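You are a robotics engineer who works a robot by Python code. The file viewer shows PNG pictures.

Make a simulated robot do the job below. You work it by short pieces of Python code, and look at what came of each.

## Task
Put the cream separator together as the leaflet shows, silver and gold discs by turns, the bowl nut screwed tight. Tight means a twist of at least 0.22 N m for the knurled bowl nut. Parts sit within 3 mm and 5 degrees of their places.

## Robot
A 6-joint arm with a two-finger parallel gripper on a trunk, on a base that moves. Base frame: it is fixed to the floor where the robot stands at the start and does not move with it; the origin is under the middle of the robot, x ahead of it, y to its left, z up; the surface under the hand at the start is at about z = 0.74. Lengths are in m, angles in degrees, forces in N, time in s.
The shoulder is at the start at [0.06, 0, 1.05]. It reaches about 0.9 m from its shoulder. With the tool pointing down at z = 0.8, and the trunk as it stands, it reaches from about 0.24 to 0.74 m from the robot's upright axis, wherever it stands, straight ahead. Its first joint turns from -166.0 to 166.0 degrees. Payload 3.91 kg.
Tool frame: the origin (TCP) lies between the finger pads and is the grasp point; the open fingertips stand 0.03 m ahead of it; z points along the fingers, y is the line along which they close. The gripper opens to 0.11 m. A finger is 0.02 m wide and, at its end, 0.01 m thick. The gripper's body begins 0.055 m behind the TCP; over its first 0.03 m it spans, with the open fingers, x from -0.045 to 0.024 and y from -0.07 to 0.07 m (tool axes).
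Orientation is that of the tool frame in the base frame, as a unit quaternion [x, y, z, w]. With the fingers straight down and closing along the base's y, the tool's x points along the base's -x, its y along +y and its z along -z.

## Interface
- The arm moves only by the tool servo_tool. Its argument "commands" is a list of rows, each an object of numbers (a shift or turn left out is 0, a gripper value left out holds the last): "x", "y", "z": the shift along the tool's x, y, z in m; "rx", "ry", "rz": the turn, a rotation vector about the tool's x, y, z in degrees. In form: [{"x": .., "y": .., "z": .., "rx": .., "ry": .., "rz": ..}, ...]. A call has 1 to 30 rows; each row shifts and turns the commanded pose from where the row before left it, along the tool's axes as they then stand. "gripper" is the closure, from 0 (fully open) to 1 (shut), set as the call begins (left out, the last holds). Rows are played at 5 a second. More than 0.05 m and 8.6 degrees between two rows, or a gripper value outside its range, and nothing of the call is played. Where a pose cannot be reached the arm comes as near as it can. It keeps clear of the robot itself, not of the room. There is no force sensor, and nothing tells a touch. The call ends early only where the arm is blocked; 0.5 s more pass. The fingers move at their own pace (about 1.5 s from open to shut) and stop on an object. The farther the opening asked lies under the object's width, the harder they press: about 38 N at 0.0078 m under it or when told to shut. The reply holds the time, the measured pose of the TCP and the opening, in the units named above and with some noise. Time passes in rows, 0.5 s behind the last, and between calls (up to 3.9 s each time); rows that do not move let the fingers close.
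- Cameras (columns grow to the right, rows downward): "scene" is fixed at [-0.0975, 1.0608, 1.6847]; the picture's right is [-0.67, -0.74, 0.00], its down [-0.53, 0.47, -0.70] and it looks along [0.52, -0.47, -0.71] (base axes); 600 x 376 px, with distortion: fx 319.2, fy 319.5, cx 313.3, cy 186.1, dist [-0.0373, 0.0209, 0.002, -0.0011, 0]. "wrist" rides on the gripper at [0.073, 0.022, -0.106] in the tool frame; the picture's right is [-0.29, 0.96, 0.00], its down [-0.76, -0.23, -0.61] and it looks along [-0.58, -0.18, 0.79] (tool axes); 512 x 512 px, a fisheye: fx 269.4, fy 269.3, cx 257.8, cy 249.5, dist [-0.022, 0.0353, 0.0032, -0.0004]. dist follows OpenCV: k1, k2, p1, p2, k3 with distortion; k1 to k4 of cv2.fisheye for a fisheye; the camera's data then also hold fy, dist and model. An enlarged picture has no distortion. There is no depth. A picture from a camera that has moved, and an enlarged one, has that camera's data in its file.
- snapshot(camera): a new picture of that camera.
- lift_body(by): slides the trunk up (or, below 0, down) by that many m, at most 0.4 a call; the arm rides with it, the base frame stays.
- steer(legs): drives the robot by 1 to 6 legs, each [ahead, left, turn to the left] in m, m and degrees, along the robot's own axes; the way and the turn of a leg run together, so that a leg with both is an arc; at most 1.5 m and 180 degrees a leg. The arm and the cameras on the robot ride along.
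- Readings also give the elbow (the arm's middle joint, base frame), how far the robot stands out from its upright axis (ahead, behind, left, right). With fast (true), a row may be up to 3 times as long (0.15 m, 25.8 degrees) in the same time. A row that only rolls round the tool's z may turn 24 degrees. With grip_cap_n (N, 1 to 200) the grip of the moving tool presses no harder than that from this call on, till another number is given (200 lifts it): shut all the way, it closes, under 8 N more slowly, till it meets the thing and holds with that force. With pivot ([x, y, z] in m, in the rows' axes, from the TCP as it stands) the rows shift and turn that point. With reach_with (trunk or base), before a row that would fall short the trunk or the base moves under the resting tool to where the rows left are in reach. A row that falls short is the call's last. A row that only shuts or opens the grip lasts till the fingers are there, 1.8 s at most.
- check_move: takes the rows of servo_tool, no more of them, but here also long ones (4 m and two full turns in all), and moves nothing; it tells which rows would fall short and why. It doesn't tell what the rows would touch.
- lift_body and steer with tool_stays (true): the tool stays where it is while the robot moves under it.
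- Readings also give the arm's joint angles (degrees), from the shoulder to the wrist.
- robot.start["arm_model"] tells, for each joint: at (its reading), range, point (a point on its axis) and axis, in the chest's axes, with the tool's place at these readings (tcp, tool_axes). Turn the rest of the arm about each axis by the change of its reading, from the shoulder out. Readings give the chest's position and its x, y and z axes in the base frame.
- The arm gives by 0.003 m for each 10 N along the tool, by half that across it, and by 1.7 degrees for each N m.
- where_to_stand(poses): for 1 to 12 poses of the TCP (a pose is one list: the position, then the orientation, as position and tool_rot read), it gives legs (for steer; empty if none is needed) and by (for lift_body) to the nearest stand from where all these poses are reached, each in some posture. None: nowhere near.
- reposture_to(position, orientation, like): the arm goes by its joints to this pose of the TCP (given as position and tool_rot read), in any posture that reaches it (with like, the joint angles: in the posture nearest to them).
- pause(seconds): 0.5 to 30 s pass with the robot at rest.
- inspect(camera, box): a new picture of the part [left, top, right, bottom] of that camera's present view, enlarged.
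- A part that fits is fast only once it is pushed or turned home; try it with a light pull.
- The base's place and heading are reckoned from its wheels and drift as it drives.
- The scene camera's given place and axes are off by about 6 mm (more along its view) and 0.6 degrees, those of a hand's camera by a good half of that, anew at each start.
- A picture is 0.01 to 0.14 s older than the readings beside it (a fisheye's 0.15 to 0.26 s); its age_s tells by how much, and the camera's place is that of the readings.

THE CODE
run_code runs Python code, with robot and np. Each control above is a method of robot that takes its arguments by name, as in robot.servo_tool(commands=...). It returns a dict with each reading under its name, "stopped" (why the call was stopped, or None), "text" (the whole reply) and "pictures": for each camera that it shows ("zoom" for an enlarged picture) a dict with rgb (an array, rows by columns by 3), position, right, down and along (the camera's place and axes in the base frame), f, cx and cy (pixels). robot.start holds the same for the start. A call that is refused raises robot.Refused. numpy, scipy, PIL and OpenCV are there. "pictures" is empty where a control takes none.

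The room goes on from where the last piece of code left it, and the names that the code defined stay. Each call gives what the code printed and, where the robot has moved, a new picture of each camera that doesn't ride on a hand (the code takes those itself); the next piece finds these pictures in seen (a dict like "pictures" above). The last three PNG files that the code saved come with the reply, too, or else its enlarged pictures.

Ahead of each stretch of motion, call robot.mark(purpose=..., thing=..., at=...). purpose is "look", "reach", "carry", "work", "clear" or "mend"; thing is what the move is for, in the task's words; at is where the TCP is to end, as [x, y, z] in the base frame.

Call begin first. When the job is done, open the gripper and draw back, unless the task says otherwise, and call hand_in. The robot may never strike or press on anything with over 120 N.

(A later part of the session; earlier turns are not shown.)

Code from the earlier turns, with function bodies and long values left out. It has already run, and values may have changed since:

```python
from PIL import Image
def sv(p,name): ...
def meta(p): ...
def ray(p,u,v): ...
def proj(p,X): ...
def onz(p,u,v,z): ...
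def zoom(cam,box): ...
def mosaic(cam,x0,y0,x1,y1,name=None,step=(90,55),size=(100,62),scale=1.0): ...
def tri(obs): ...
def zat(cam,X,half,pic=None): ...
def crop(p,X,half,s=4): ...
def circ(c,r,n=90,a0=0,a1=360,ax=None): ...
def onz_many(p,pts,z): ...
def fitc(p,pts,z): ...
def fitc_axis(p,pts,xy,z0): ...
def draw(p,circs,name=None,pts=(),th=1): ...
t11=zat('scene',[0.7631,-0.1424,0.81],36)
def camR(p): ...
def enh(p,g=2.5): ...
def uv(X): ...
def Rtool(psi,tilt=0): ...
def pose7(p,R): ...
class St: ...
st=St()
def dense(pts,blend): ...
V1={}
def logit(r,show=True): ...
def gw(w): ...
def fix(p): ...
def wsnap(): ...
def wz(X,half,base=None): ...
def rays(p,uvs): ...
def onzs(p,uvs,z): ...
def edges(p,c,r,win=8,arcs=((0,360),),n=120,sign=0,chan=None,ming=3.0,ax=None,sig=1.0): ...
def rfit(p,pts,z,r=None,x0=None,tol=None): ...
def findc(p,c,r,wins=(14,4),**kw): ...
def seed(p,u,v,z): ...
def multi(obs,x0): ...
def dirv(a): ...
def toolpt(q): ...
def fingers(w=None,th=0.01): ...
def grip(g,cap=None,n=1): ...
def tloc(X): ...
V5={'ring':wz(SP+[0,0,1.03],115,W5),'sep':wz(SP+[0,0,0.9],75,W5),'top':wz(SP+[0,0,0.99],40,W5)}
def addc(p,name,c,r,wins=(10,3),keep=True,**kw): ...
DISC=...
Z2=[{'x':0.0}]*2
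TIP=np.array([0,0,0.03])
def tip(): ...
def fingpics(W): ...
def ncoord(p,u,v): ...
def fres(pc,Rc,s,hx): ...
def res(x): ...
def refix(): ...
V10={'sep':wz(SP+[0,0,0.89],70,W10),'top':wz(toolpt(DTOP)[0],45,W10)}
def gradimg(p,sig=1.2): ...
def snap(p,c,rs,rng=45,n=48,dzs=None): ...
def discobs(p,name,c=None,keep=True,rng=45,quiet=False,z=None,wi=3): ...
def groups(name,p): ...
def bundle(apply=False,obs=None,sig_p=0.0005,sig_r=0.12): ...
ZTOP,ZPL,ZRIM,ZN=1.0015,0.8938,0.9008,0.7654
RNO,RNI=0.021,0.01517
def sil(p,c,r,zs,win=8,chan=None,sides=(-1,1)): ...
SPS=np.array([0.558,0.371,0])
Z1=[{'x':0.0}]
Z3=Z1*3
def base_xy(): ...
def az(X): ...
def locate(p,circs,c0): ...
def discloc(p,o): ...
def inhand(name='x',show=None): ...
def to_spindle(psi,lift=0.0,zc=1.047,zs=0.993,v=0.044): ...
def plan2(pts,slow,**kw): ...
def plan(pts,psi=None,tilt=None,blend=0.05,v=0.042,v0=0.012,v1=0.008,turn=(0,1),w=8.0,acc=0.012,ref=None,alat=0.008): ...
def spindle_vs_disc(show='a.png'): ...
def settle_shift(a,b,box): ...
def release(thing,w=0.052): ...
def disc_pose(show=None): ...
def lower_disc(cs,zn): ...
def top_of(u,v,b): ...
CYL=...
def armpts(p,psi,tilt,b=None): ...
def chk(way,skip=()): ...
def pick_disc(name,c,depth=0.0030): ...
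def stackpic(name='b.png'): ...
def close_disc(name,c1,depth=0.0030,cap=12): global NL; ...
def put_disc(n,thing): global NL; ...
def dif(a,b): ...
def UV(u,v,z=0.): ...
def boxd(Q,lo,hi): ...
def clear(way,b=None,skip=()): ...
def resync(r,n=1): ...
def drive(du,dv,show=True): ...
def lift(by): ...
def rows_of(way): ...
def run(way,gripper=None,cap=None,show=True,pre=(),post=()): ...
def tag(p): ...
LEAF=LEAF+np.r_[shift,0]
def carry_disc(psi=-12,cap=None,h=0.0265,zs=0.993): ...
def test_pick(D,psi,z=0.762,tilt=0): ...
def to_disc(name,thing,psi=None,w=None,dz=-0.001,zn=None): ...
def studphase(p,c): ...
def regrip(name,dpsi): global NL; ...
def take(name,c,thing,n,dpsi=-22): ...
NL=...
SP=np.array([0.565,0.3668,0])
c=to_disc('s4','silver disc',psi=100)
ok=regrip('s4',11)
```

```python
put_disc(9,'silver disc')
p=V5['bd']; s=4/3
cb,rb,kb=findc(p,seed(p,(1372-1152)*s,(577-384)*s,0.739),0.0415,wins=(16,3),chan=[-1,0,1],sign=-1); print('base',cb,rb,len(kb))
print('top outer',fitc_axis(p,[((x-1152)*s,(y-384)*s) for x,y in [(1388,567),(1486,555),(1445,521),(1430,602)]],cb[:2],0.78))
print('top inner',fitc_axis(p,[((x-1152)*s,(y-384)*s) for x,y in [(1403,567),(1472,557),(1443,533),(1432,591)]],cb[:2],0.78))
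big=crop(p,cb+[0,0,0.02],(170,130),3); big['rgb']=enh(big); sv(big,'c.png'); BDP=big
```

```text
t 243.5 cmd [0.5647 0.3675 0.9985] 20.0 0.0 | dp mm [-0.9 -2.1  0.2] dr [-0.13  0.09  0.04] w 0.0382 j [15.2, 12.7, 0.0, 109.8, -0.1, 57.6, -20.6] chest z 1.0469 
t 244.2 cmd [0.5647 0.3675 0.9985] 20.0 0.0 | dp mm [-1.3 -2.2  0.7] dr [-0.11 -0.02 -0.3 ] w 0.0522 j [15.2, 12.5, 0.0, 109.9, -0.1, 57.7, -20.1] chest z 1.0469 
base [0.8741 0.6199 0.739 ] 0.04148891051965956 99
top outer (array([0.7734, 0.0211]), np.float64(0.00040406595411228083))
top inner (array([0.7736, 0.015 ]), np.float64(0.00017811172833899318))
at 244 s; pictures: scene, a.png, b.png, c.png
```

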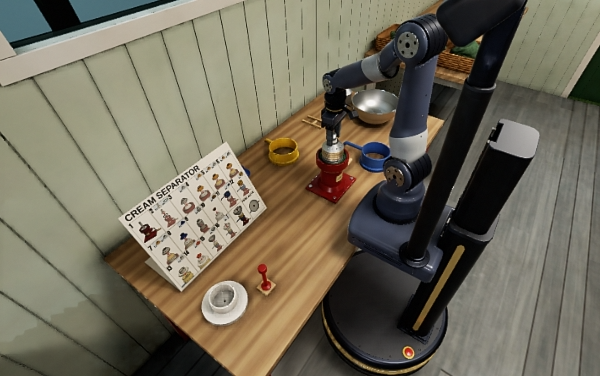

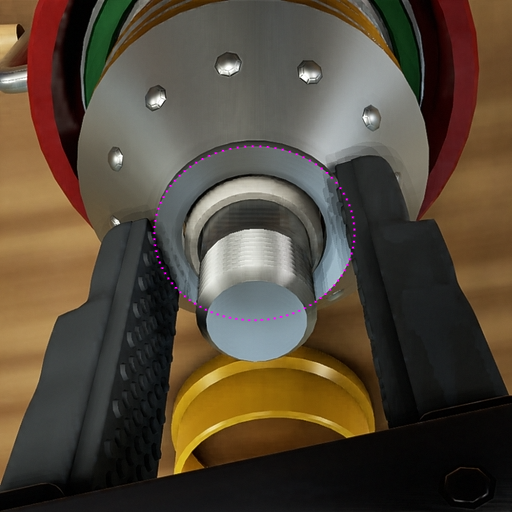

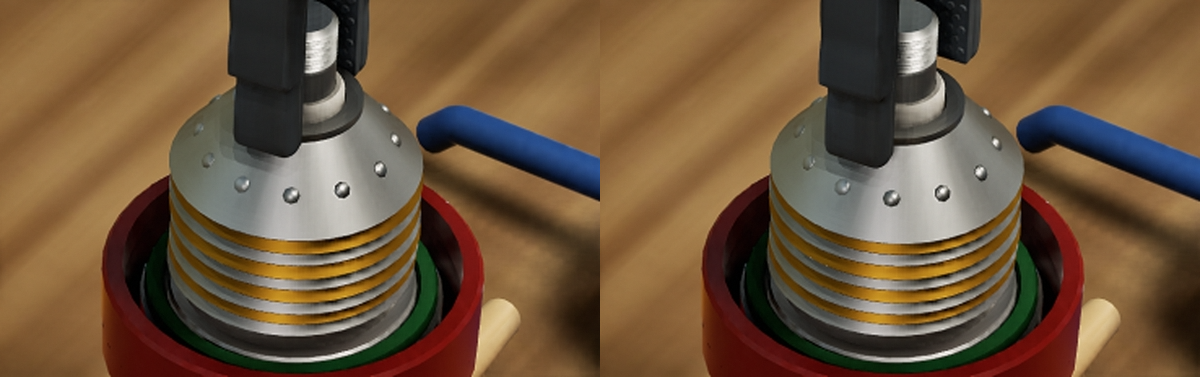

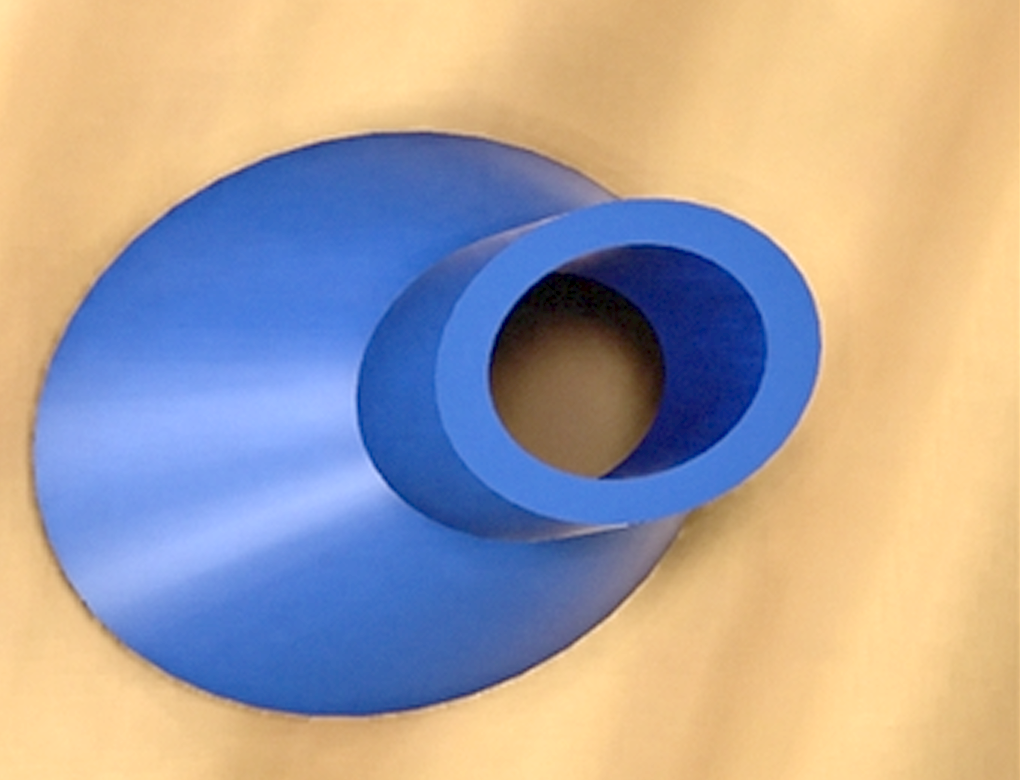

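```python
DISC['bd']=[0.874,0.6138]
LEAF=LEAF[:600]
for ps in (-20,0,14,30): print(ps,test_pick(DISC['bd'],ps,z=0.766))
def bdobs(p,c,rng=40):
    c=snap(p,c,[RNO,RNI],rng); out=[]
    for r in (RNO,RNI): out.append(findc(p,c,r,wins=(3,2),sig=0.8,ming=1.5))
    return out
D=np.r_[DISC['bd'],0]; robot.mark(purpose='reach',thing='blue top disc',at=[0.874,0.614,0.796])
t0=tip(); dd=(D-SP)/np.linalg.norm(D-SP)
way=plan([np.r_[t0[:2],1.04],SP+0.14*dd+[0,0,1.04],D+[0,-0.015,0.90],D+[0,0,0.769]],psi=10,ref=TIP,blend=[0.03,0.1,0.07],turn=(0.15,0.7),v=0.046,alat=0.012,v1=0.003,acc=0.010); chk(way)
run(way,post=Z2,gripper=gw(0.056))
p=wz(D+[0,0,0.775],62); o=bdobs(p,D+[0,0,0.775]); c=discloc(p,o); print(c,tloc(c),[ (round(a[1],5),len(a[2])) for a in o])
draw(dict(p,rgb=enh(p)),[],'a.png',pts=np.vstack([o[0][2],o[1][2]])); stackpic();
```

```text
-20 ('every row is in reach', {'leaflet': (-0.008, 'cam'), 'wall': (0.018, 'body'), 'table': (0.036, 'tip')})
0 ('every row is in reach', {'leaflet': (0.008, 'cam'), 'wall': (0.035, 'body'), 'table': (0.036, 'tip')})
14 ('every row is in reach', {'leaflet': (0.028, 'cam'), 'wall': (0.04, 'fore'), 'table': (0.036, 'tip')})
30 ('every row is in reach', {'leaflet': (0.035, 'body'), 'wall': (0.032, 'body'), 'table': (0.036, 'tip')})
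21 rows; every row is in reach {'leaflet': (0.027, 'cam'), 'wall': (0.04, 'fore'), 'table': (0.039, 'tip')}
t 249.4 cmd [0.874  0.6138 0.799 ] 10.0 0.0 | dp mm [-1.5 -1.9  1.3] dr [-0.09 -0.24 -0.13] w 0.0563 j [-6.6, 81.9, 0.0, 24.3, 0.0, 73.5, 11.3] chest z 1.0468 
[0.8747 0.6165 0.7737] [-0.0012  0.0025  0.0253] [(np.float64(0.02079), 113), (np.float64(0.01503), 120)]
at 249 s; pictures: scene, a.png, b.png
```

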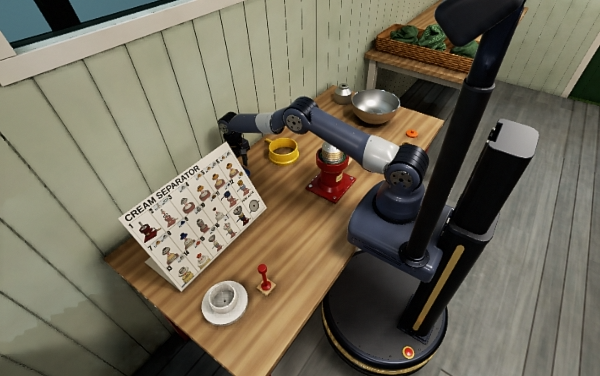

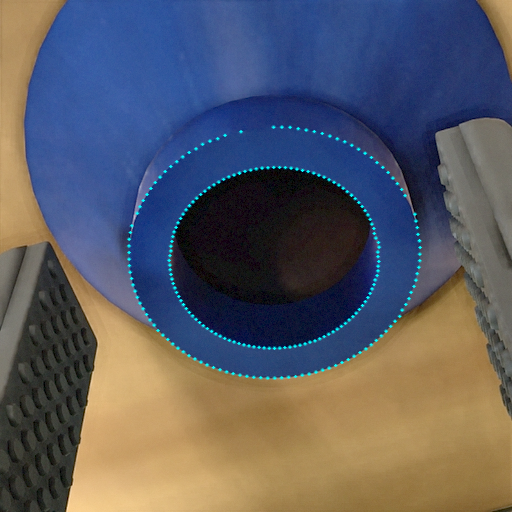

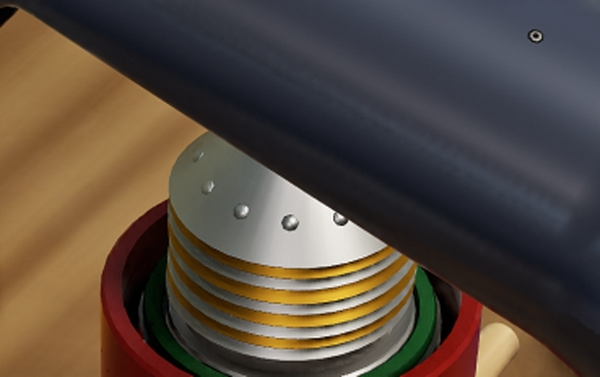

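```python
run(plan([c-[0,0,0.0085]],ref=TIP,v=0.005,v0=0.005,v1=0.005)); grip(1.0,cap=14,n=2)
c0=toolpt([0,0,0.0215])[0]; p=wz(c0,62); o=bdobs(p,c0,50); c2=discloc(p,o); NL=tloc(c2); print('held',NL,st.w,[len(a[2]) for a in o])
draw(dict(p,rgb=enh(p)),[],'c.png',pts=np.vstack([o[0][2],o[1][2]]))
def spindle_vs_disc(show='a.png'):
    W=wsnap(); cn=toolpt(NL)[0]; p=wz((cn+np.r_[SP[:2],ZTOP])/2,62,W)
    e=edges(p,cn,RNO,win=5,sig=0.8,ming=1.5); c1,r1,k1=rfit(p,e,cn[2],RNO)
    cs=snap(p,np.r_[SP[:2],ZTOP],[0.009,0.011],rng=30,dzs=[0,-0.002])
    c,r,k=findc(p,cs,0.009,wins=(4,2),sig=0.8); cs=locate(p,[(k,0.009,0)],c)
    print('neck',c1,'r %.5f'%r1,len(k1),'local',tloc(c1),'| top',c,'r %.5f'%r,len(k),'by size',cs)
    draw(p,[(cn,RNI)],show,pts=np.vstack([k1,k])); return c1,c,cs,p,k
if 0.037<st.w<0.043 and NL[2]<0.025 and abs(NL[0])<0.005:
    robot.mark(purpose='carry',thing='blue top disc',at=[float(SP[0]),float(SP[1]),1.004])
    SP=np.array([0.5654,0.3672,0])
    cn,cs,cs2,p,k=carry_disc(psi=-12,h=0.0345,zs=0.996)
```

```text
t 249.9 cmd [0.8747 0.6165 0.7952] 10.0 0.0 | dp mm [-1.8 -2.7 -0.1] dr [-0.09 -0.24 -0.13] w 0.0563 j [-6.8, 82.7, 0.0, 23.4, 0.0, 73.7, 11.4] chest z 1.0468 
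t 252.0 cmd [0.8747 0.6165 0.7952] 10.0 0.0 | dp mm [-0.6 -1.9  0.1] dr [-0.22 -0.13 -0.13] w 0.0393 j [-6.8, 82.8, 0.0, 22.9, -0.1, 74.2, 11.5] chest z 1.0468 
held [-0.0008 -0.0001  0.0222] 0.0393 [96, 115]
24 rows; every row is in reach {'leaflet': (0.022, 'cam'), 'wall': (0.038, 'fore'), 'table': (0.043, 'tip')}
t 258.3 cmd [0.5646 0.3675 1.0182] -12.0 0.0 | dp mm [-1.2 -1.7 -0.2] dr [-0.01 -0.11 -0.29] w 0.039 j [15.2, 10.4, 0.0, 108.3, 0.0, 61.3, 11.5] chest z 1.0477 
neck [0.5654 0.3672 0.996 ] r 0.02100 96 local [-0.0009 -0.0001  0.0222] | top [0.5655 0.3677 1.0015] r 0.00892 120 by size [0.5661 0.3674 1.0005]
at 258 s; pictures: scene, c.png, a.png
```

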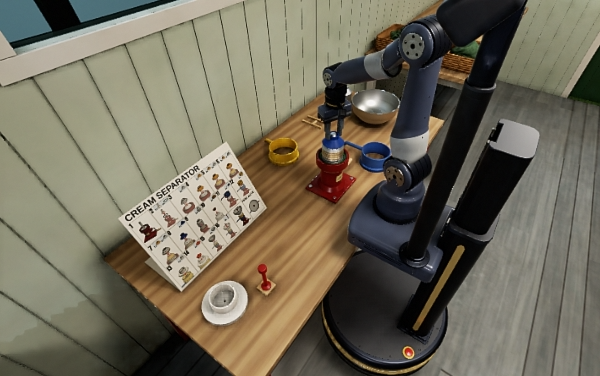

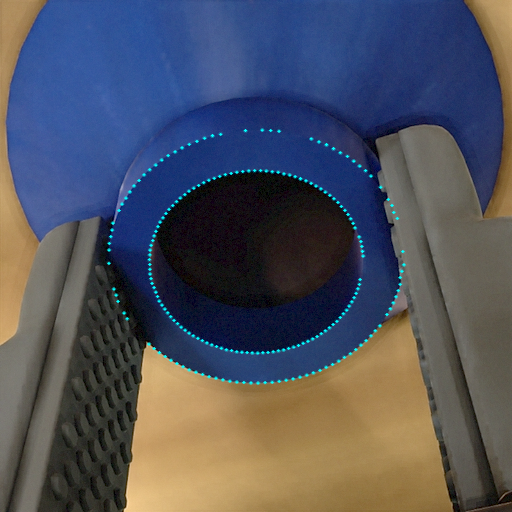

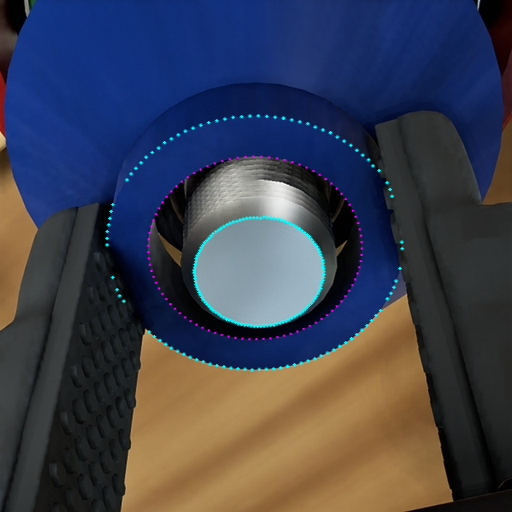

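```python
NL=tloc(cn); A=(cs+cs2)/2
run(plan([np.r_[A[:2],0.990],np.r_[A[:2],0.9822]],ref=NL,blend=0.004,v=0.006,v0=0.005,v1=0.004),post=Z1)
TQ0=zat('scene',[0.558,0.371,0.94],26)
release('blue top disc',w=0.056)
tq=zat('scene',[0.558,0.371,0.94],26)
b=uv(base_xy()); print(b)
robot.mark(purpose='reach',thing='bowl hood',at=[1.005,-0.162,0.813])
t0=tip()
way=plan([np.r_[t0[:2],1.045],UV(b[0]+0.50,b[1]-0.17,1.045),UV(b[0]+0.645,b[1]-0.265,0.93)],psi=-20,ref=TIP,blend=[0.03,0.08],v=0.046,turn=(0.2,1)); chk(way)
run(way,gripper=0.0,pre=[])
t2=stackpic('c.png')
Image.fromarray(np.hstack([TQ0['rgb'],tq['rgb']])).save('b.png')
```

```text
t 259.7 cmd [0.565  0.3678 1.0044] -12.0 0.0 | dp mm [-0.  -2.2  0.8] dr [-0.22  0.14 -0.17] w 0.0389 j [14.9, 12.0, 0.0, 109.2, -0.2, 58.8, 11.9] chest z 1.0477 
t 260.5 cmd [0.565  0.3678 1.0044] -12.0 0.0 | dp mm [ 1.1 -2.2  0. ] dr [ 0.09 -0.24 -0.17] w 0.0562 j [15.3, 11.9, 0.0, 109.3, 0.2, 58.6, 11.3] chest z 1.0477 
[0.2667 0.299 ]
16 rows; every row is in reach {}
t 264.8 cmd [0.8773 0.2505 0.96  ] -20.0 0.0 | dp mm [-1.7 -5.7  0.3] dr [ 0.23 -0.04 -0.15] w 0.1099 j [25.7, 63.0, 0.0, 34.5, 0.3, 82.5, 9.0] chest z 1.0472
at 265 s; pictures: scene, c.png, b.png
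```

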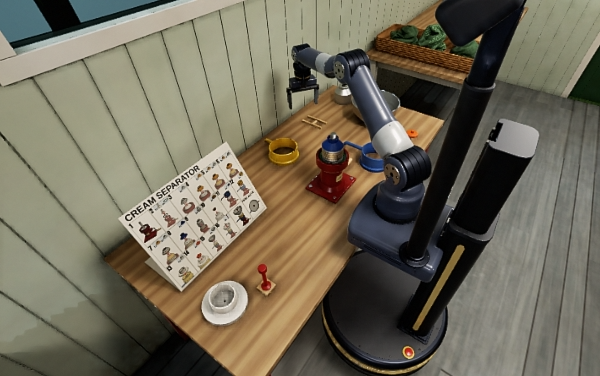

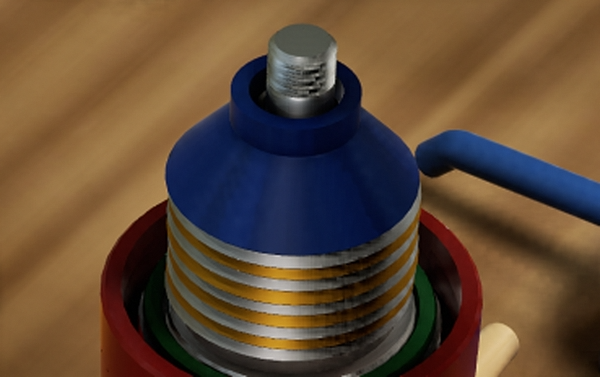

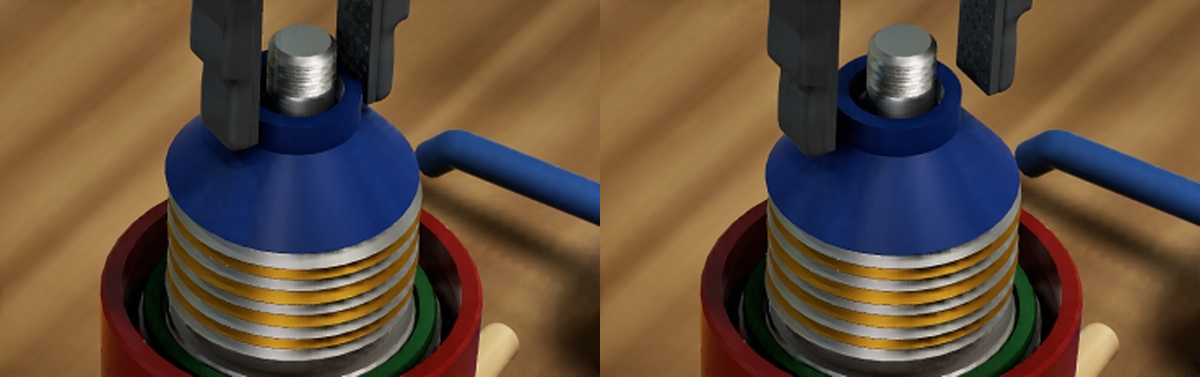

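```python
CYL['stack'][3]=0.983
b=uv(base_xy())
drive(0.0,-0.115-b[1])
W=wsnap(); sv(W,'w.png')
HOOD=np.array([1.005,-0.162,0])
p=wz(HOOD+[0,0,0.81],75,W); sv(p,'a.png'); PH=p
```

```text
base [ 0.269  -0.1088] heading 15.082745922518084
t 268.1 cmd [ 0.9745 -0.138   0.96  ] -19.5 0.0 | dp mm [ 0.5 -3.6  0.5] dr [ 0.34 -0.06 -0.2 ] w 0.1099 j [25.6, 63.0, 0.0, 34.5, 0.2, 82.5, 9.1] chest z 1.0475
at 268 s; pictures: scene, w.png, a.png
```

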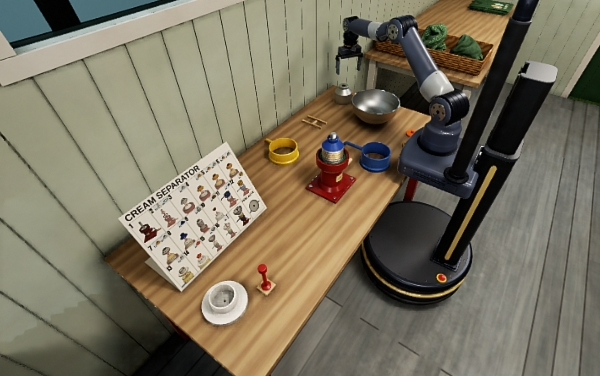

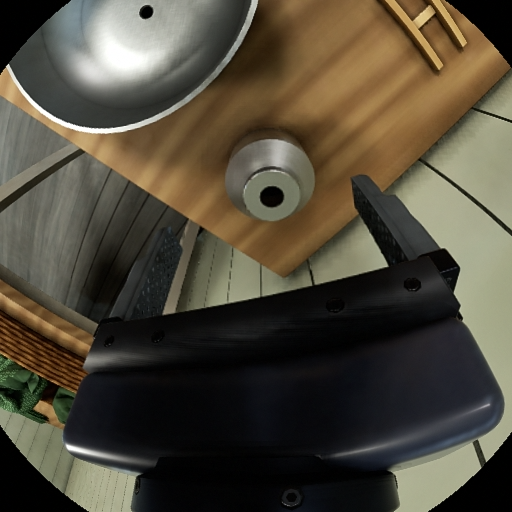

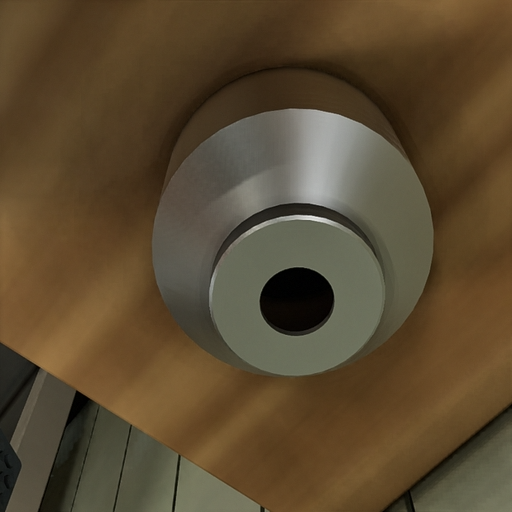

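```python
p=PH
ch,rh,kh=findc(p,seed(p,297,301,0.8335),0.0116,wins=(6,2),sign=1); print('hole',ch,rh,len(kh))
csn,rs_,ks_=findc(p,seed(p,293,243,0.7995),0.0482,wins=(10,3),arcs=((40,290),)); print('shoulder',csn,rs_,len(ks_))
print('shoulder on axis',fitc_axis(p,ks_,ch[:2],0.8))
e=edges(p,np.r_[ch[:2],0.739],0.048,win=6,arcs=((120,205),),ming=1); print('base',fitc_axis(p,e,ch[:2],0.74)[0],[ (z,np.median(np.linalg.norm(onzs(p,e,z)[:,:2]-ch[:2],axis=1)).round(4)) for z in (0.737,0.739,0.741)])
p1=V1['hood']; c1,r1,k1=findc(p1,seed(p1,239,377,0.8335),0.0116,wins=(6,2),sign=1); print('hole v1',c1,r1)
c1s,r1s,k1s=findc(p1,np.r_[c1[:2],0.7995],0.0482,wins=(8,3),arcs=((100,280),)); print('shoulder v1',c1s,r1s,fitc_axis(p1,k1s,c1[:2],0.8))
draw(p,[],'a.png',pts=np.vstack([kh,ks_,e]))
# tank
pt=V1['tank']; ct,rt,kt=findc(pt,seed(pt,274,302,0.84),0.116,wins=(10,3),chan=[-1,0,1],sign=-1); print('tank rim outer',ct,rt,len(kt))
ct2,rt2,kt2=findc(pt,ct,rt-0.0035,wins=(3,2),sign=1); print('tank rim inner',ct2,rt2,len(kt2))
e2=edges(t11,[0.7631,-0.1424,0.84],0.117,win=8); cs_,rs2,ks2=rfit(t11,e2,0.84,0.117); print('scene',cs_,rs2)
print('hole',[onz(pt,283,303,z) for z in (0.74,0.75,0.76)])
PT2=wz([0.772,-0.154,0.8],100,W); sv(PT2,'b.png')
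```

```text
hole [ 1.0103 -0.15    0.8335] 0.011651985010506363 120
shoulder [ 1.0099 -0.15    0.7995] 0.048354585565838076 82
shoulder on axis (array([0.7987, 0.0485]), np.float64(0.00041643896741867803))
base [0.7436 0.0487] [(0.737, np.float64(0.0474)), (0.739, np.float64(0.0478)), (0.741, np.float64(0.0482))]
hole v1 [ 1.0093 -0.1559  0.8335] 0.011673838168135784
shoulder v1 [ 1.0084 -0.1557  0.7995] 0.048495443437615846 (array([0.7985, 0.0486]), np.float64(0.00015624403731712144))
tank rim outer [ 0.7714 -0.1431  0.84  ] 0.12491238054919719 120
tank rim inner [ 0.7713 -0.1431  0.84  ] 0.12019895310650253 120
scene [ 0.7654 -0.1447  0.84  ] 0.1196146331685453
hole [array([ 0.7725, -0.143 ,  0.74  ]), array([ 0.7701, -0.1421,  0.75  ]), array([ 0.7676, -0.1413,  0.76  ])]
at 268 s; pictures: a.png, b.png
```

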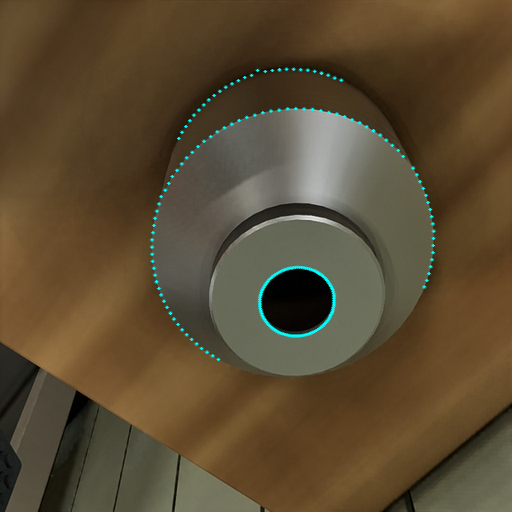

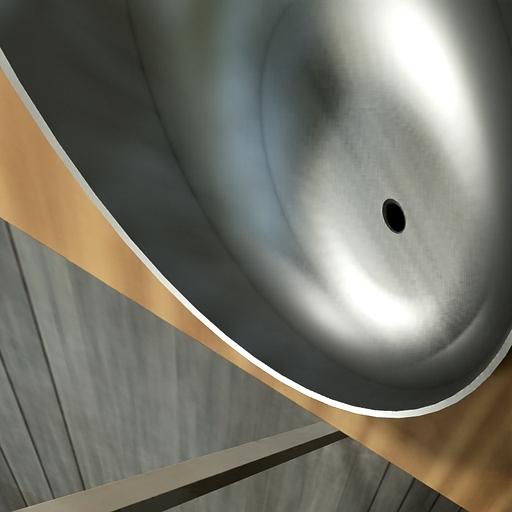

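```python
def shiftall(s):
    global LEAF,SP
    for k_ in CYL: CYL[k_][0]+=s[0]; CYL[k_][1]+=s[1]
    LEAF=LEAF+np.r_[s[:2],0]; SP=SP+np.r_[s[:2],0]
shiftall(np.array([0.002,0.011])); CYL['tank']=[0.7725,-0.137,0.126,0.845]
HOOD=np.array([1.0102,-0.150,0]); RH=0.01165; ZH=0.8335
robot.mark(purpose='reach',thing='bowl hood',at=[1.0102,-0.150,0.813])
way=plan([HOOD+[0,0,0.865],HOOD+[0,0,0.783]],ref=TIP,blend=0.025,v=0.025,v1=0.004); chk(way,skip=('hood',))
run(way,post=Z2)
def hoodloc(c,show='a.png',rng=40):
    W=wsnap(); p=wz(c-[0,0,0.012],105,W); c=snap(p,c,[RH,0.0262],rng)
    ch,rh,kh=findc(p,c,RH,wins=(4,2),sign=1,sig=0.8); c1=locate(p,[(kh,RH,0)],ch)
    e=edges(p,c1-[0,0,0.0348],0.0485,win=6,arcs=((st.psi+135,st.psi+225),),n=200,sig=0.8); c2,r2,k2=rfit(p,e,c1[2]-0.0348,0.0485)
    c3=locate(p,[(kh,RH,0),(k2,0.0485,-0.0348)],ch)
    print('hole',ch,round(rh,5),len(kh),'by size',c1,'with shoulder',c3,len(k2),'local',tloc(c3))
    draw(p,[],show,pts=np.vstack([kh,k2])); return c3
c=hoodloc(HOOD+[0,0,ZH])
```

```text
8 rows; every row is in reach {}
t 270.2 cmd [ 1.0102 -0.15    0.813 ] -19.5 0.0 | dp mm [-1.3 -5.6  0.7] dr [ 0.34 -0.06 -0.2 ] w 0.1099 j [26.1, 82.2, 0.0, 21.3, 0.2, 76.6, 8.6] chest z 1.0475 
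hole [ 1.0118 -0.1492  0.8335] 0.0117 120 by size [ 1.0115 -0.149   0.8339] with shoulder [ 1.0117 -0.149   0.8337] 21 local [-0.0011  0.0014 -0.0207]
at 270 s; pictures: scene, a.png
```

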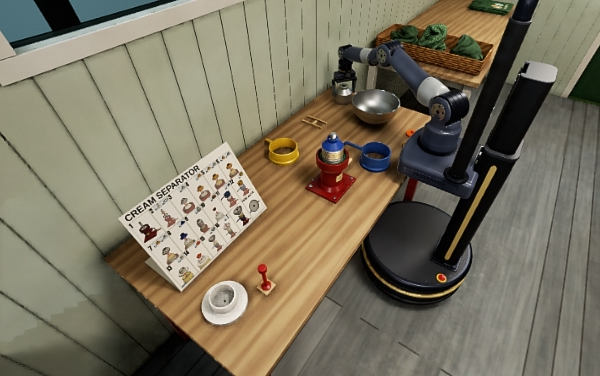

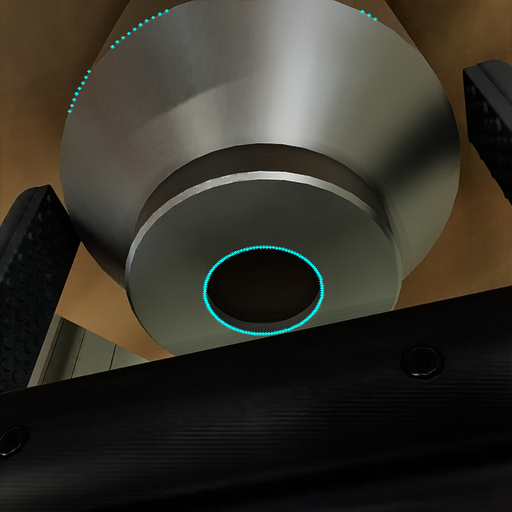

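```python
run([(st.p+np.r_[(c-HOOD)[:2],0]*0.8,st.psi,st.tilt)],gripper=1.0,cap=25,post=Z3)
def hoodloc(c,show='a.png',rng=40):
    W=wsnap(); p=wz(c-[0,0,0.022],115,W); c=snap(p,c,[RH,0.0262],rng)
    ch,rh,kh=findc(p,c,RH,wins=(4,2),sign=1,sig=0.8); c1=locate(p,[(kh,RH,0)],ch)
    e=edges(p,c1-[0,0,0.0348],0.0485,win=6,arcs=((st.psi+125,st.psi+235),),n=200,sig=0.8); c2,r2,k2=rfit(p,e,c1[2]-0.0348,0.0485)
    c3=locate(p,[(kh,RH,0),(k2,0.0485,-0.0348)],ch)
    print('hole',ch,round(rh,5),len(kh),'by size',c1,'with shoulder',c3,len(k2),'local',tloc(c3))
    draw(p,[],show,pts=np.vstack([kh,k2])); return c3
c=hoodloc(c); HL=tloc(c); HH=0.0945; HB=HL+[0,0,HH]
assert 0.09<st.w<0.099
del CYL['hood']
robot.mark(purpose='carry',thing='bowl hood',at=[float(SP[0]),float(SP[1]),0.965])
b0=toolpt(HB)[0]; d=np.r_[(b0-SP)[:2],0]; d/=np.linalg.norm(d)
way=plan([b0+[-0.015,0.005,0.16],SP+0.16*d+[0,0,1.04],SP+[0,0,1.04],SP+[0,0,1.018]],psi=43,ref=HB,blend=[0.07,0.08,0.02],v=0.04,v0=0.005,turn=(0.1,0.85),alat=0.008,acc=0.01,v1=0.004)
P=np.array([q+Rtool(a_,b_)@HB for q,a_,b_ in way]); dt=np.linalg.norm(P[:,:2]-CYL['tank'][:2],axis=1)-0.126-0.049; print([(round(a,3),round(z,3)) for a,z in zip(dt,P[:,2]) if z<0.9])
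chk(way); run(way,post=Z3)
c=hoodloc(toolpt(HL)[0],show='c.png')
W=wsnap(); p=wz(SP+[0,0,0.88],75,W); draw(p,[(SP+[0,0,ZRIM],0.0636)],'a.png'); PS=p
tq=zat('scene',[0.558,0.371,1.0],40); sv(tq,'b.png')
```

```text
t 271.1 cmd [ 1.0114 -0.1492  0.813 ] -19.5 0.0 | dp mm [-0.8 -3.9  0.3] dr [ 0.25  0.07 -0.2 ] w 0.0963 j [26.0, 82.5, 0.0, 20.5, 0.2, 77.1, 8.7] chest z 1.0475 
hole [ 1.0111 -0.1494  0.8337] 0.01167 120 by size [ 1.011  -0.1493  0.8338] with shoulder [ 1.0112 -0.1495  0.8335] 56 local [ 0.     -0.0003 -0.0205]
[(np.float64(0.063), np.float64(0.746)), (np.float64(0.062), np.float64(0.76)), (np.float64(0.06), np.float64(0.781)), (np.float64(0.057), np.float64(0.808)), (np.float64(0.054), np.float64(0.841)), (np.float64(0.048), np.float64(0.868)), (np.float64(0.038), np.float64(0.889))]
29 rows; every row is in reach {}
Traceback (most recent call last):
  File "code106", line 17, in <module>
    chk(way); run(way,post=Z3)
              ~~~^^^^^^^^^^^^^
  File "code77", line 11, in run
    assert len(rows)<=30,len(rows)
           ^^^^^^^^^^^^^
AssertionError: 32
at 271 s; pictures: scene, a.png
```

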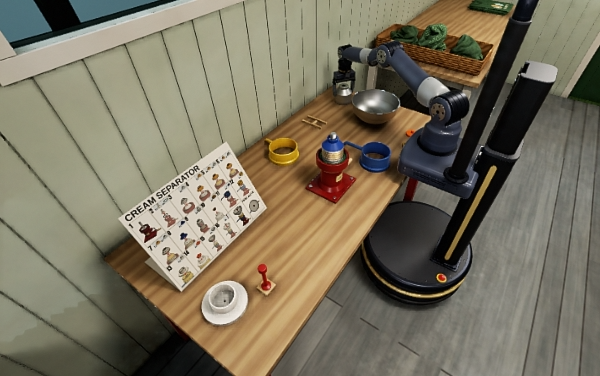

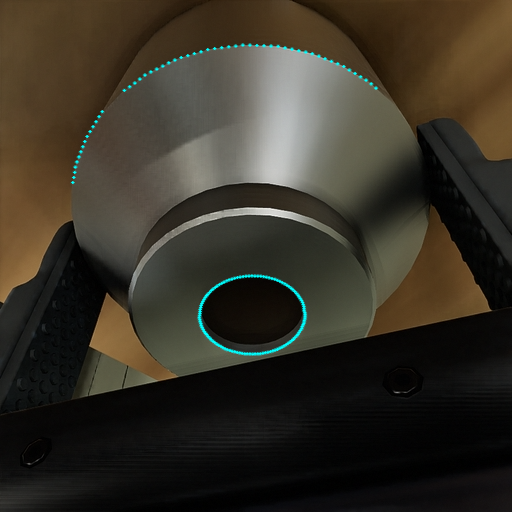

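```python
run(way,post=Z1); r=robot.pause(seconds=0.5); logit(r)
c=hoodloc(toolpt(HL)[0],show='c.png')
W=wsnap(); p=wz(SP+[0,0,0.88],75,W); draw(p,[(SP+[0,0,ZRIM],0.0636)],'a.png'); PS=p
tq=zat('scene',[0.558,0.371,1.0],40); sv(tq,'b.png')
```

```text
t 278.1 cmd [0.5672 0.3785 1.092 ] 43.0 0.0 | dp mm [ 1.4 -3.3  3.2] dr [ 0.    0.   -0.08] w 0.0962 j [-45.6, 26.0, 0.0, 74.0, 0.0, 80.0, 17.8] chest z 1.0472 
t 278.6 cmd [0.5672 0.3785 1.092 ] 43.0 0.0 | dp mm [ 1.5 -3.3  3.1] dr [ 0.    0.   -0.08] w 0.0962 j [-45.6, 26.0, 0.0, 73.9, 0.0, 80.0, 17.8] chest z 1.0472 
hole [0.5671 0.3785 1.1125] 0.01168 120 by size [0.5669 0.3784 1.1127] with shoulder [0.5672 0.3785 1.1125] 61 local [ 0.      0.0001 -0.0205]
at 279 s; pictures: scene, c.png, a.png, b.png
```

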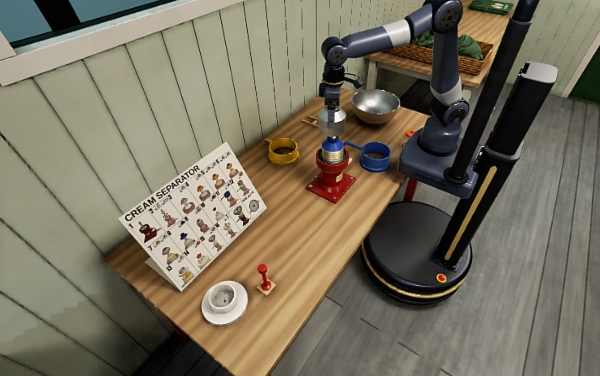

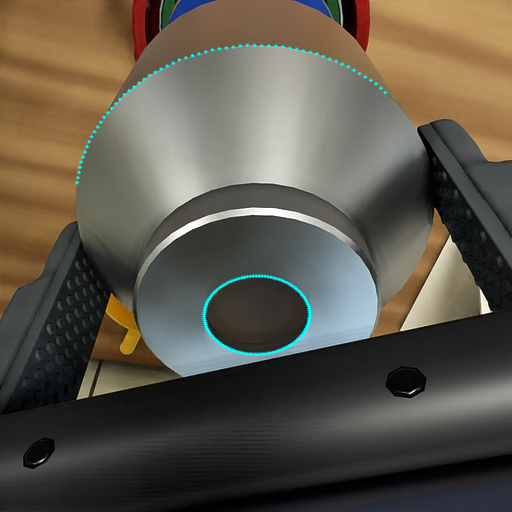

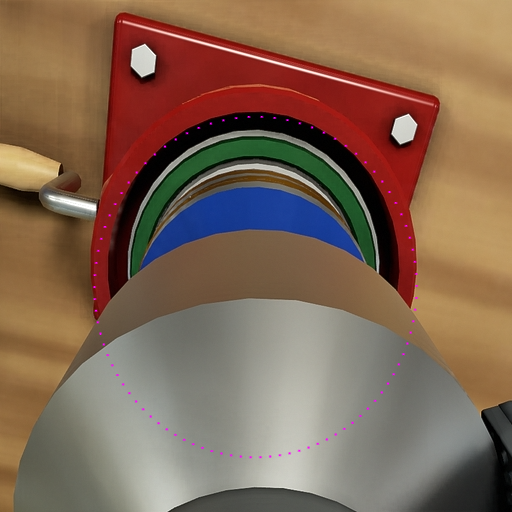

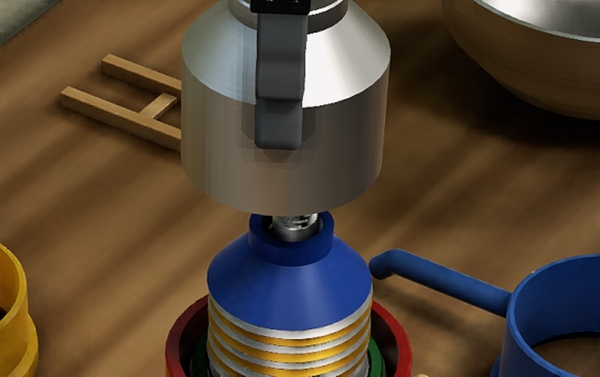

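```python
p=PS; ZO=-0.003
c0=snap(p,SP+[0,0,0.8898+ZO],[0.051],rng=30); 
c0=SP+np.array([-0.005,-0.005,0.8898+ZO])
c1,r1,k1=findc(p,c0,0.051,wins=(7,2),sign=-1,chan=[0.5,0,0.5],arcs=((130,320),),sig=0.8); print('lower plate',c1,r1,len(k1))
c2,r2,k2=findc(p,np.r_[c1[:2],0.9015+ZO],0.0578,wins=(7,2),sign=1,chan=[1,0,0],arcs=((130,320),),sig=0.8); print('rim inner',c2,r2,len(k2))
pv=V10['sep']; c3,r3,k3=findc(pv,[0.5621,0.3699,0.8898],0.051,wins=(5,2),sign=-1,chan=[0.5,0,0.5],arcs=((130,320),),sig=0.8); print('ref lower plate (plate at .5621,.3699)',c3,r3,len(k3))
c4,r4,k4=findc(pv,[0.5621,0.3699,0.9015],0.0578,wins=(7,2),sign=1,chan=[1,0,0],arcs=((130,320),),sig=0.8); print('ref rim inner',c4,r4,len(k4))
print('by size',locate(p,[(k1,r3,0),(k2,r4,0.0117)],c1))
draw(p,[],'a.png',pts=np.vstack([k1,k2]))
o,e=sil(tq,SPS,0.0484,np.arange(1.022,1.06,0.008),win=22); print(o*1000)
print('axis there',[-1.18-9.6*(z-0.93) for z in o[:,0]])
```

```text
lower plate [0.5606 0.374  0.8868] 0.05096792133787214 55
rim inner [0.5607 0.3741 0.8985] 0.05701051950727482 56
ref lower plate (plate at .5621,.3699) [0.5619 0.3698 0.8898] 0.050932023238223746 61
ref rim inner [0.5619 0.3698 0.9015] 0.05680925520406238 63
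by size [0.5605 0.374  0.8874]
[[1022.       -9.9507   48.2319]
 [1030.       -9.8662   48.3052]
 [1038.       -9.9588   48.3439]
 [1046.      -10.0056   48.3408]
 [1054.       -2.0183   40.2935]]
axis there [np.float64(-2.0631999999999997), np.float64(-2.1399999999999997), np.float64(-2.2167999999999997), np.float64(-2.2935999999999996), np.float64(-2.3704)]
at 279 s; pictures: a.png
```

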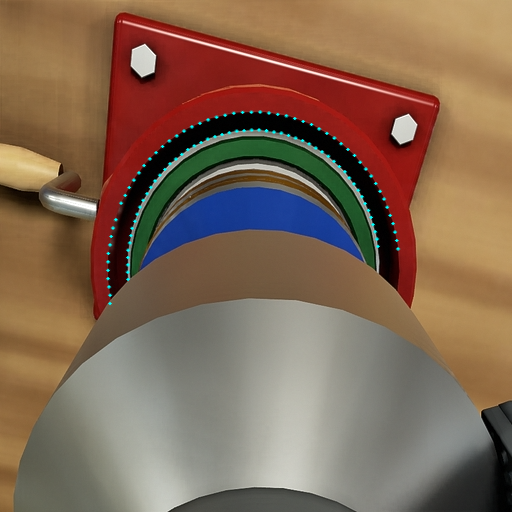

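```python
shiftall(np.array([0.5607,0.3741])-SP[:2])
way=plan([SP+[0,0,1.003],SP+[0,0,0.893]],ref=HB,blend=0.012,v=0.013,v0=0.005,v1=0.003,acc=0.003)
print(len(way)); run(way,post=Z2)
W=wsnap(); p=wz(toolpt(HL)[0]-[0,0,0.022],115,W); draw(p,[(toolpt(HL)[0]-[0,0,0.0348],0.0485),(toolpt(HL)[0],RH)],'a.png')
tq=zat('scene',[0.558,0.371,0.945],34); sv(tq,'b.png'); TQ0=tq
```

```text
14
t 281.8 cmd [0.5605 0.3744 0.967 ] 43.0 0.0 | dp mm [ 3.1 -2.9  1.9] dr [-0.04  0.11 -0.08] w 0.0962 j [-46.0, 33.4, 0.0, 86.4, 0.0, 60.2, 18.1] chest z 1.0472
at 282 s; pictures: scene, a.png, b.png
```

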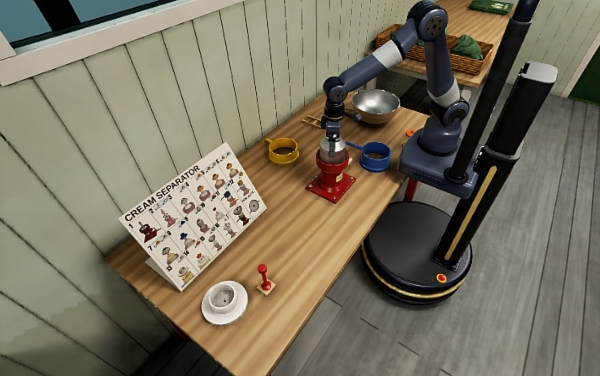

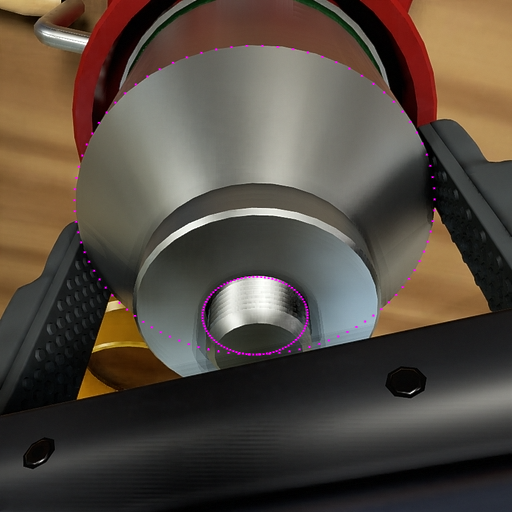

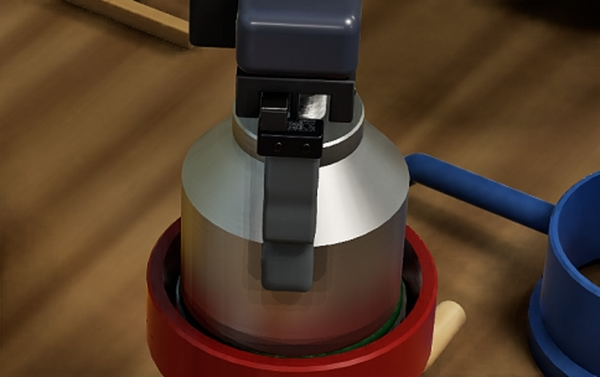

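```python
run([(st.p-[0,0,0.0015],st.psi,st.tilt)],post=Z1)
TQ0=zat('scene',[0.558,0.371,0.945],34)
robot.mark(purpose='clear',thing='bowl hood',at=[float(st.p[0]),float(st.p[1]),1.07]); grip(0.0)
CYL['stack']=[SP[0],SP[1],0.049,0.99]
b=uv(base_xy()); print(b,uv(SP))
NUT=np.array([0.5085,-0.0745,0]); print(uv(NUT))
robot.mark(purpose='reach',thing='bowl nut',at=[0.5085,-0.0745,0.772])
t0=tip(); CB=np.array([0.25,uv(SP)[1]+0.005]); rel=uv(NUT)-CB
way=plan([np.r_[t0[:2],1.05],UV(b[0]+0.36,b[1]-0.02,1.05),UV(b[0]+rel[0]+0.02,b[1]+rel[1],0.90)],psi=95,ref=TIP,blend=[0.035,0.2],v=0.046,turn=(0.15,1),alat=0.012,v1=0.012); chk(way)
run(way)
tq=zat('scene',[0.558,0.371,0.945],34); Image.fromarray(np.hstack([TQ0['rgb'],tq['rgb']])).save('b.png'); HOODPIC=tq
sv(zat('scene',[0.558,0.371,0.985],14),'c.png')
```

```text
t 282.3 cmd [0.5605 0.3744 0.9655] 43.0 0.0 | dp mm [ 3.  -2.8  3.3] dr [-0.11 -0.04 -0.08] w 0.0962 j [-46.0, 33.5, 0.0, 86.4, 0.0, 60.2, 18.2] chest z 1.0473 
t 282.9 cmd [0.5605 0.3744 0.9655] 43.0 0.0 | dp mm [ 1.6 -3.5  2.3] dr [ 0.04 -0.11  0.07] w 0.11 j [-46.1, 33.5, 0.0, 86.6, -0.1, 59.8, 18.3] chest z 1.0472 
[ 0.2678 -0.1069] [0.6338 0.2296]
[ 0.4761 -0.1936]
26 rows; every row is in reach {'spindle': (0.033, 'body'), 'stack': (0.045, 'body')}
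t 289.3 cmd [ 0.6267 -0.397   0.93  ] 95.0 0.0 | dp mm [-0.5 -2.7 -0.5] dr [0.32 0.01 0.03] w 0.11 j [68.1, 39.2, 0.0, 84.8, 0.1, 56.2, -148.0] chest z 1.0466
at 289 s; pictures: scene, b.png, c.png
```

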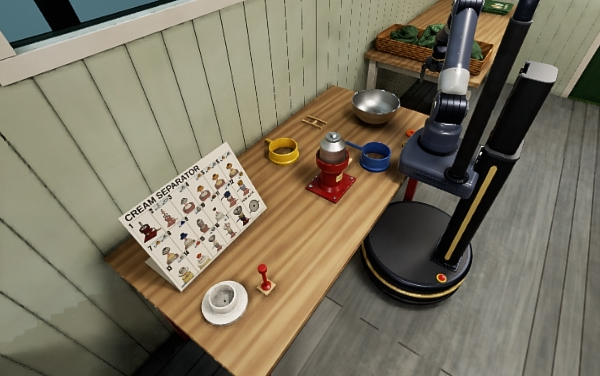

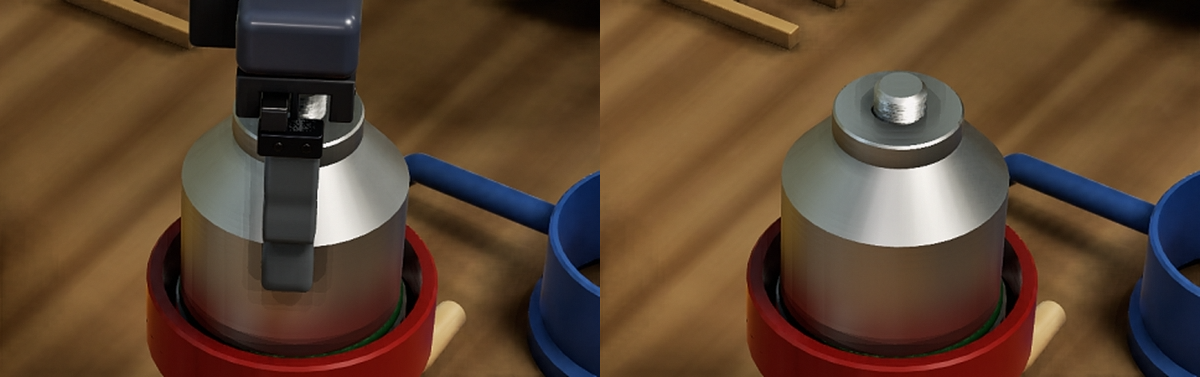

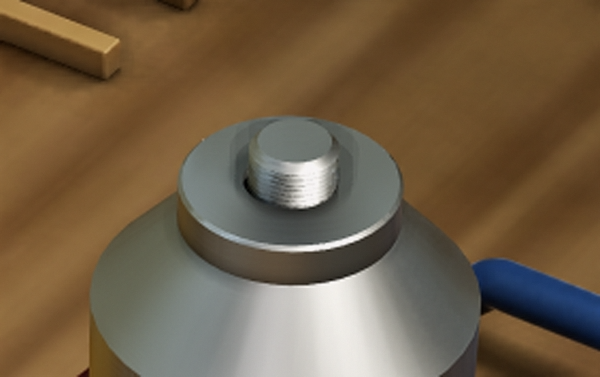

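```python
b=uv(base_xy())
drive(CB[0]-b[0],CB[1]-b[1])
print([ (l['dp']*1000).round(1) for l in st.log[-3:]])
W=wsnap(); sv(W,'w.png'); WC=W
p=wz(NUT+[0,0,0.75],50,W); sv(p,'a.png'); PN=p
```

```text
base [0.2478 0.234 ] heading 14.915915972393995
t 292.1 cmd [ 0.5228 -0.0705  0.93  ] 94.8 0.0 | dp mm [ 0.9 -0.3  0.2] dr [ 0.32  0.01 -0.21] w 0.11 j [68.1, 39.1, 0.0, 84.9, 0.1, 56.2, -148.0] chest z 1.0474 
[array([ 1.6, -3.5,  2.3]), array([-0.5, -2.7, -0.5]), array([ 0.9, -0.3,  0.2])]
at 292 s; pictures: scene, w.png, a.png
```

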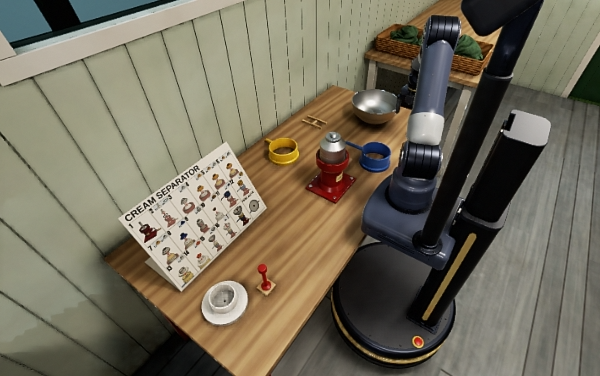

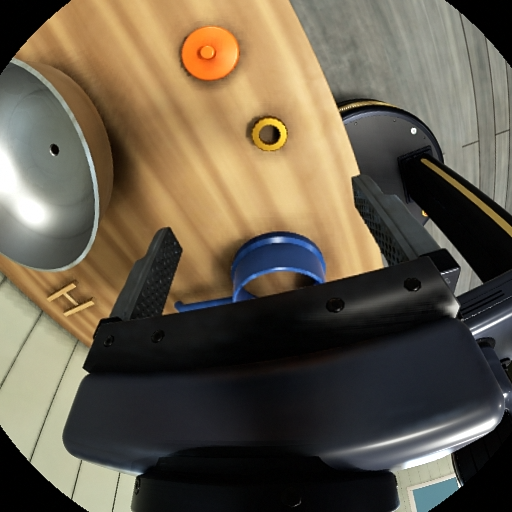

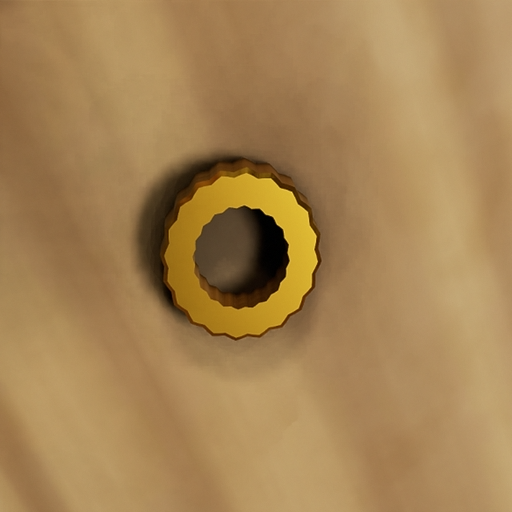

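```python
def nutfit(p,c,rng=30):
    c=snap(p,c,[0.0186,0.0113],rng)
    e1=edges(p,c,0.0186,win=7,sign=-1,chan=[0.5,0.5,-0.3],n=240); e2=edges(p,c,0.0113,win=7,sign=1,chan=[0.5,0.5,-0.3],n=240)
    c1,r1,k1=rfit(p,e1,c[2],0.0186,tol=0.0007); c2,r2,k2=rfit(p,e2,c[2],0.0113,tol=0.0005)
    print('nut',c1,'%.5f'%r1,len(k1),c2[:2],'%.5f'%r2,len(k2)); return (c1+c2)/2,r1,r2,k1,k2
c,r1,r2,k1,k2=nutfit(PN,seed(PN,242,255,0.7515)); NUT=c.copy(); RN0=(r1,r2,PN['position'][2])
VC={'float':wz([0.547,-0.174,0.75],45,WC),'tank':tag(zoom('wrist',[0,40,130,290])),'blue':wz([0.57,0.13,0.78],85,WC)}
Image.fromarray(np.hstack([draw(PN,[],pts=np.vstack([k1,k2])),VC['float']['rgb'],VC['tank']['rgb']])).save('a.png')
```

```text
nut [ 0.5094 -0.081   0.7515] 0.01811 240 [ 0.5094 -0.081 ] 0.01142 240
at 292 s; pictures: a.png
```

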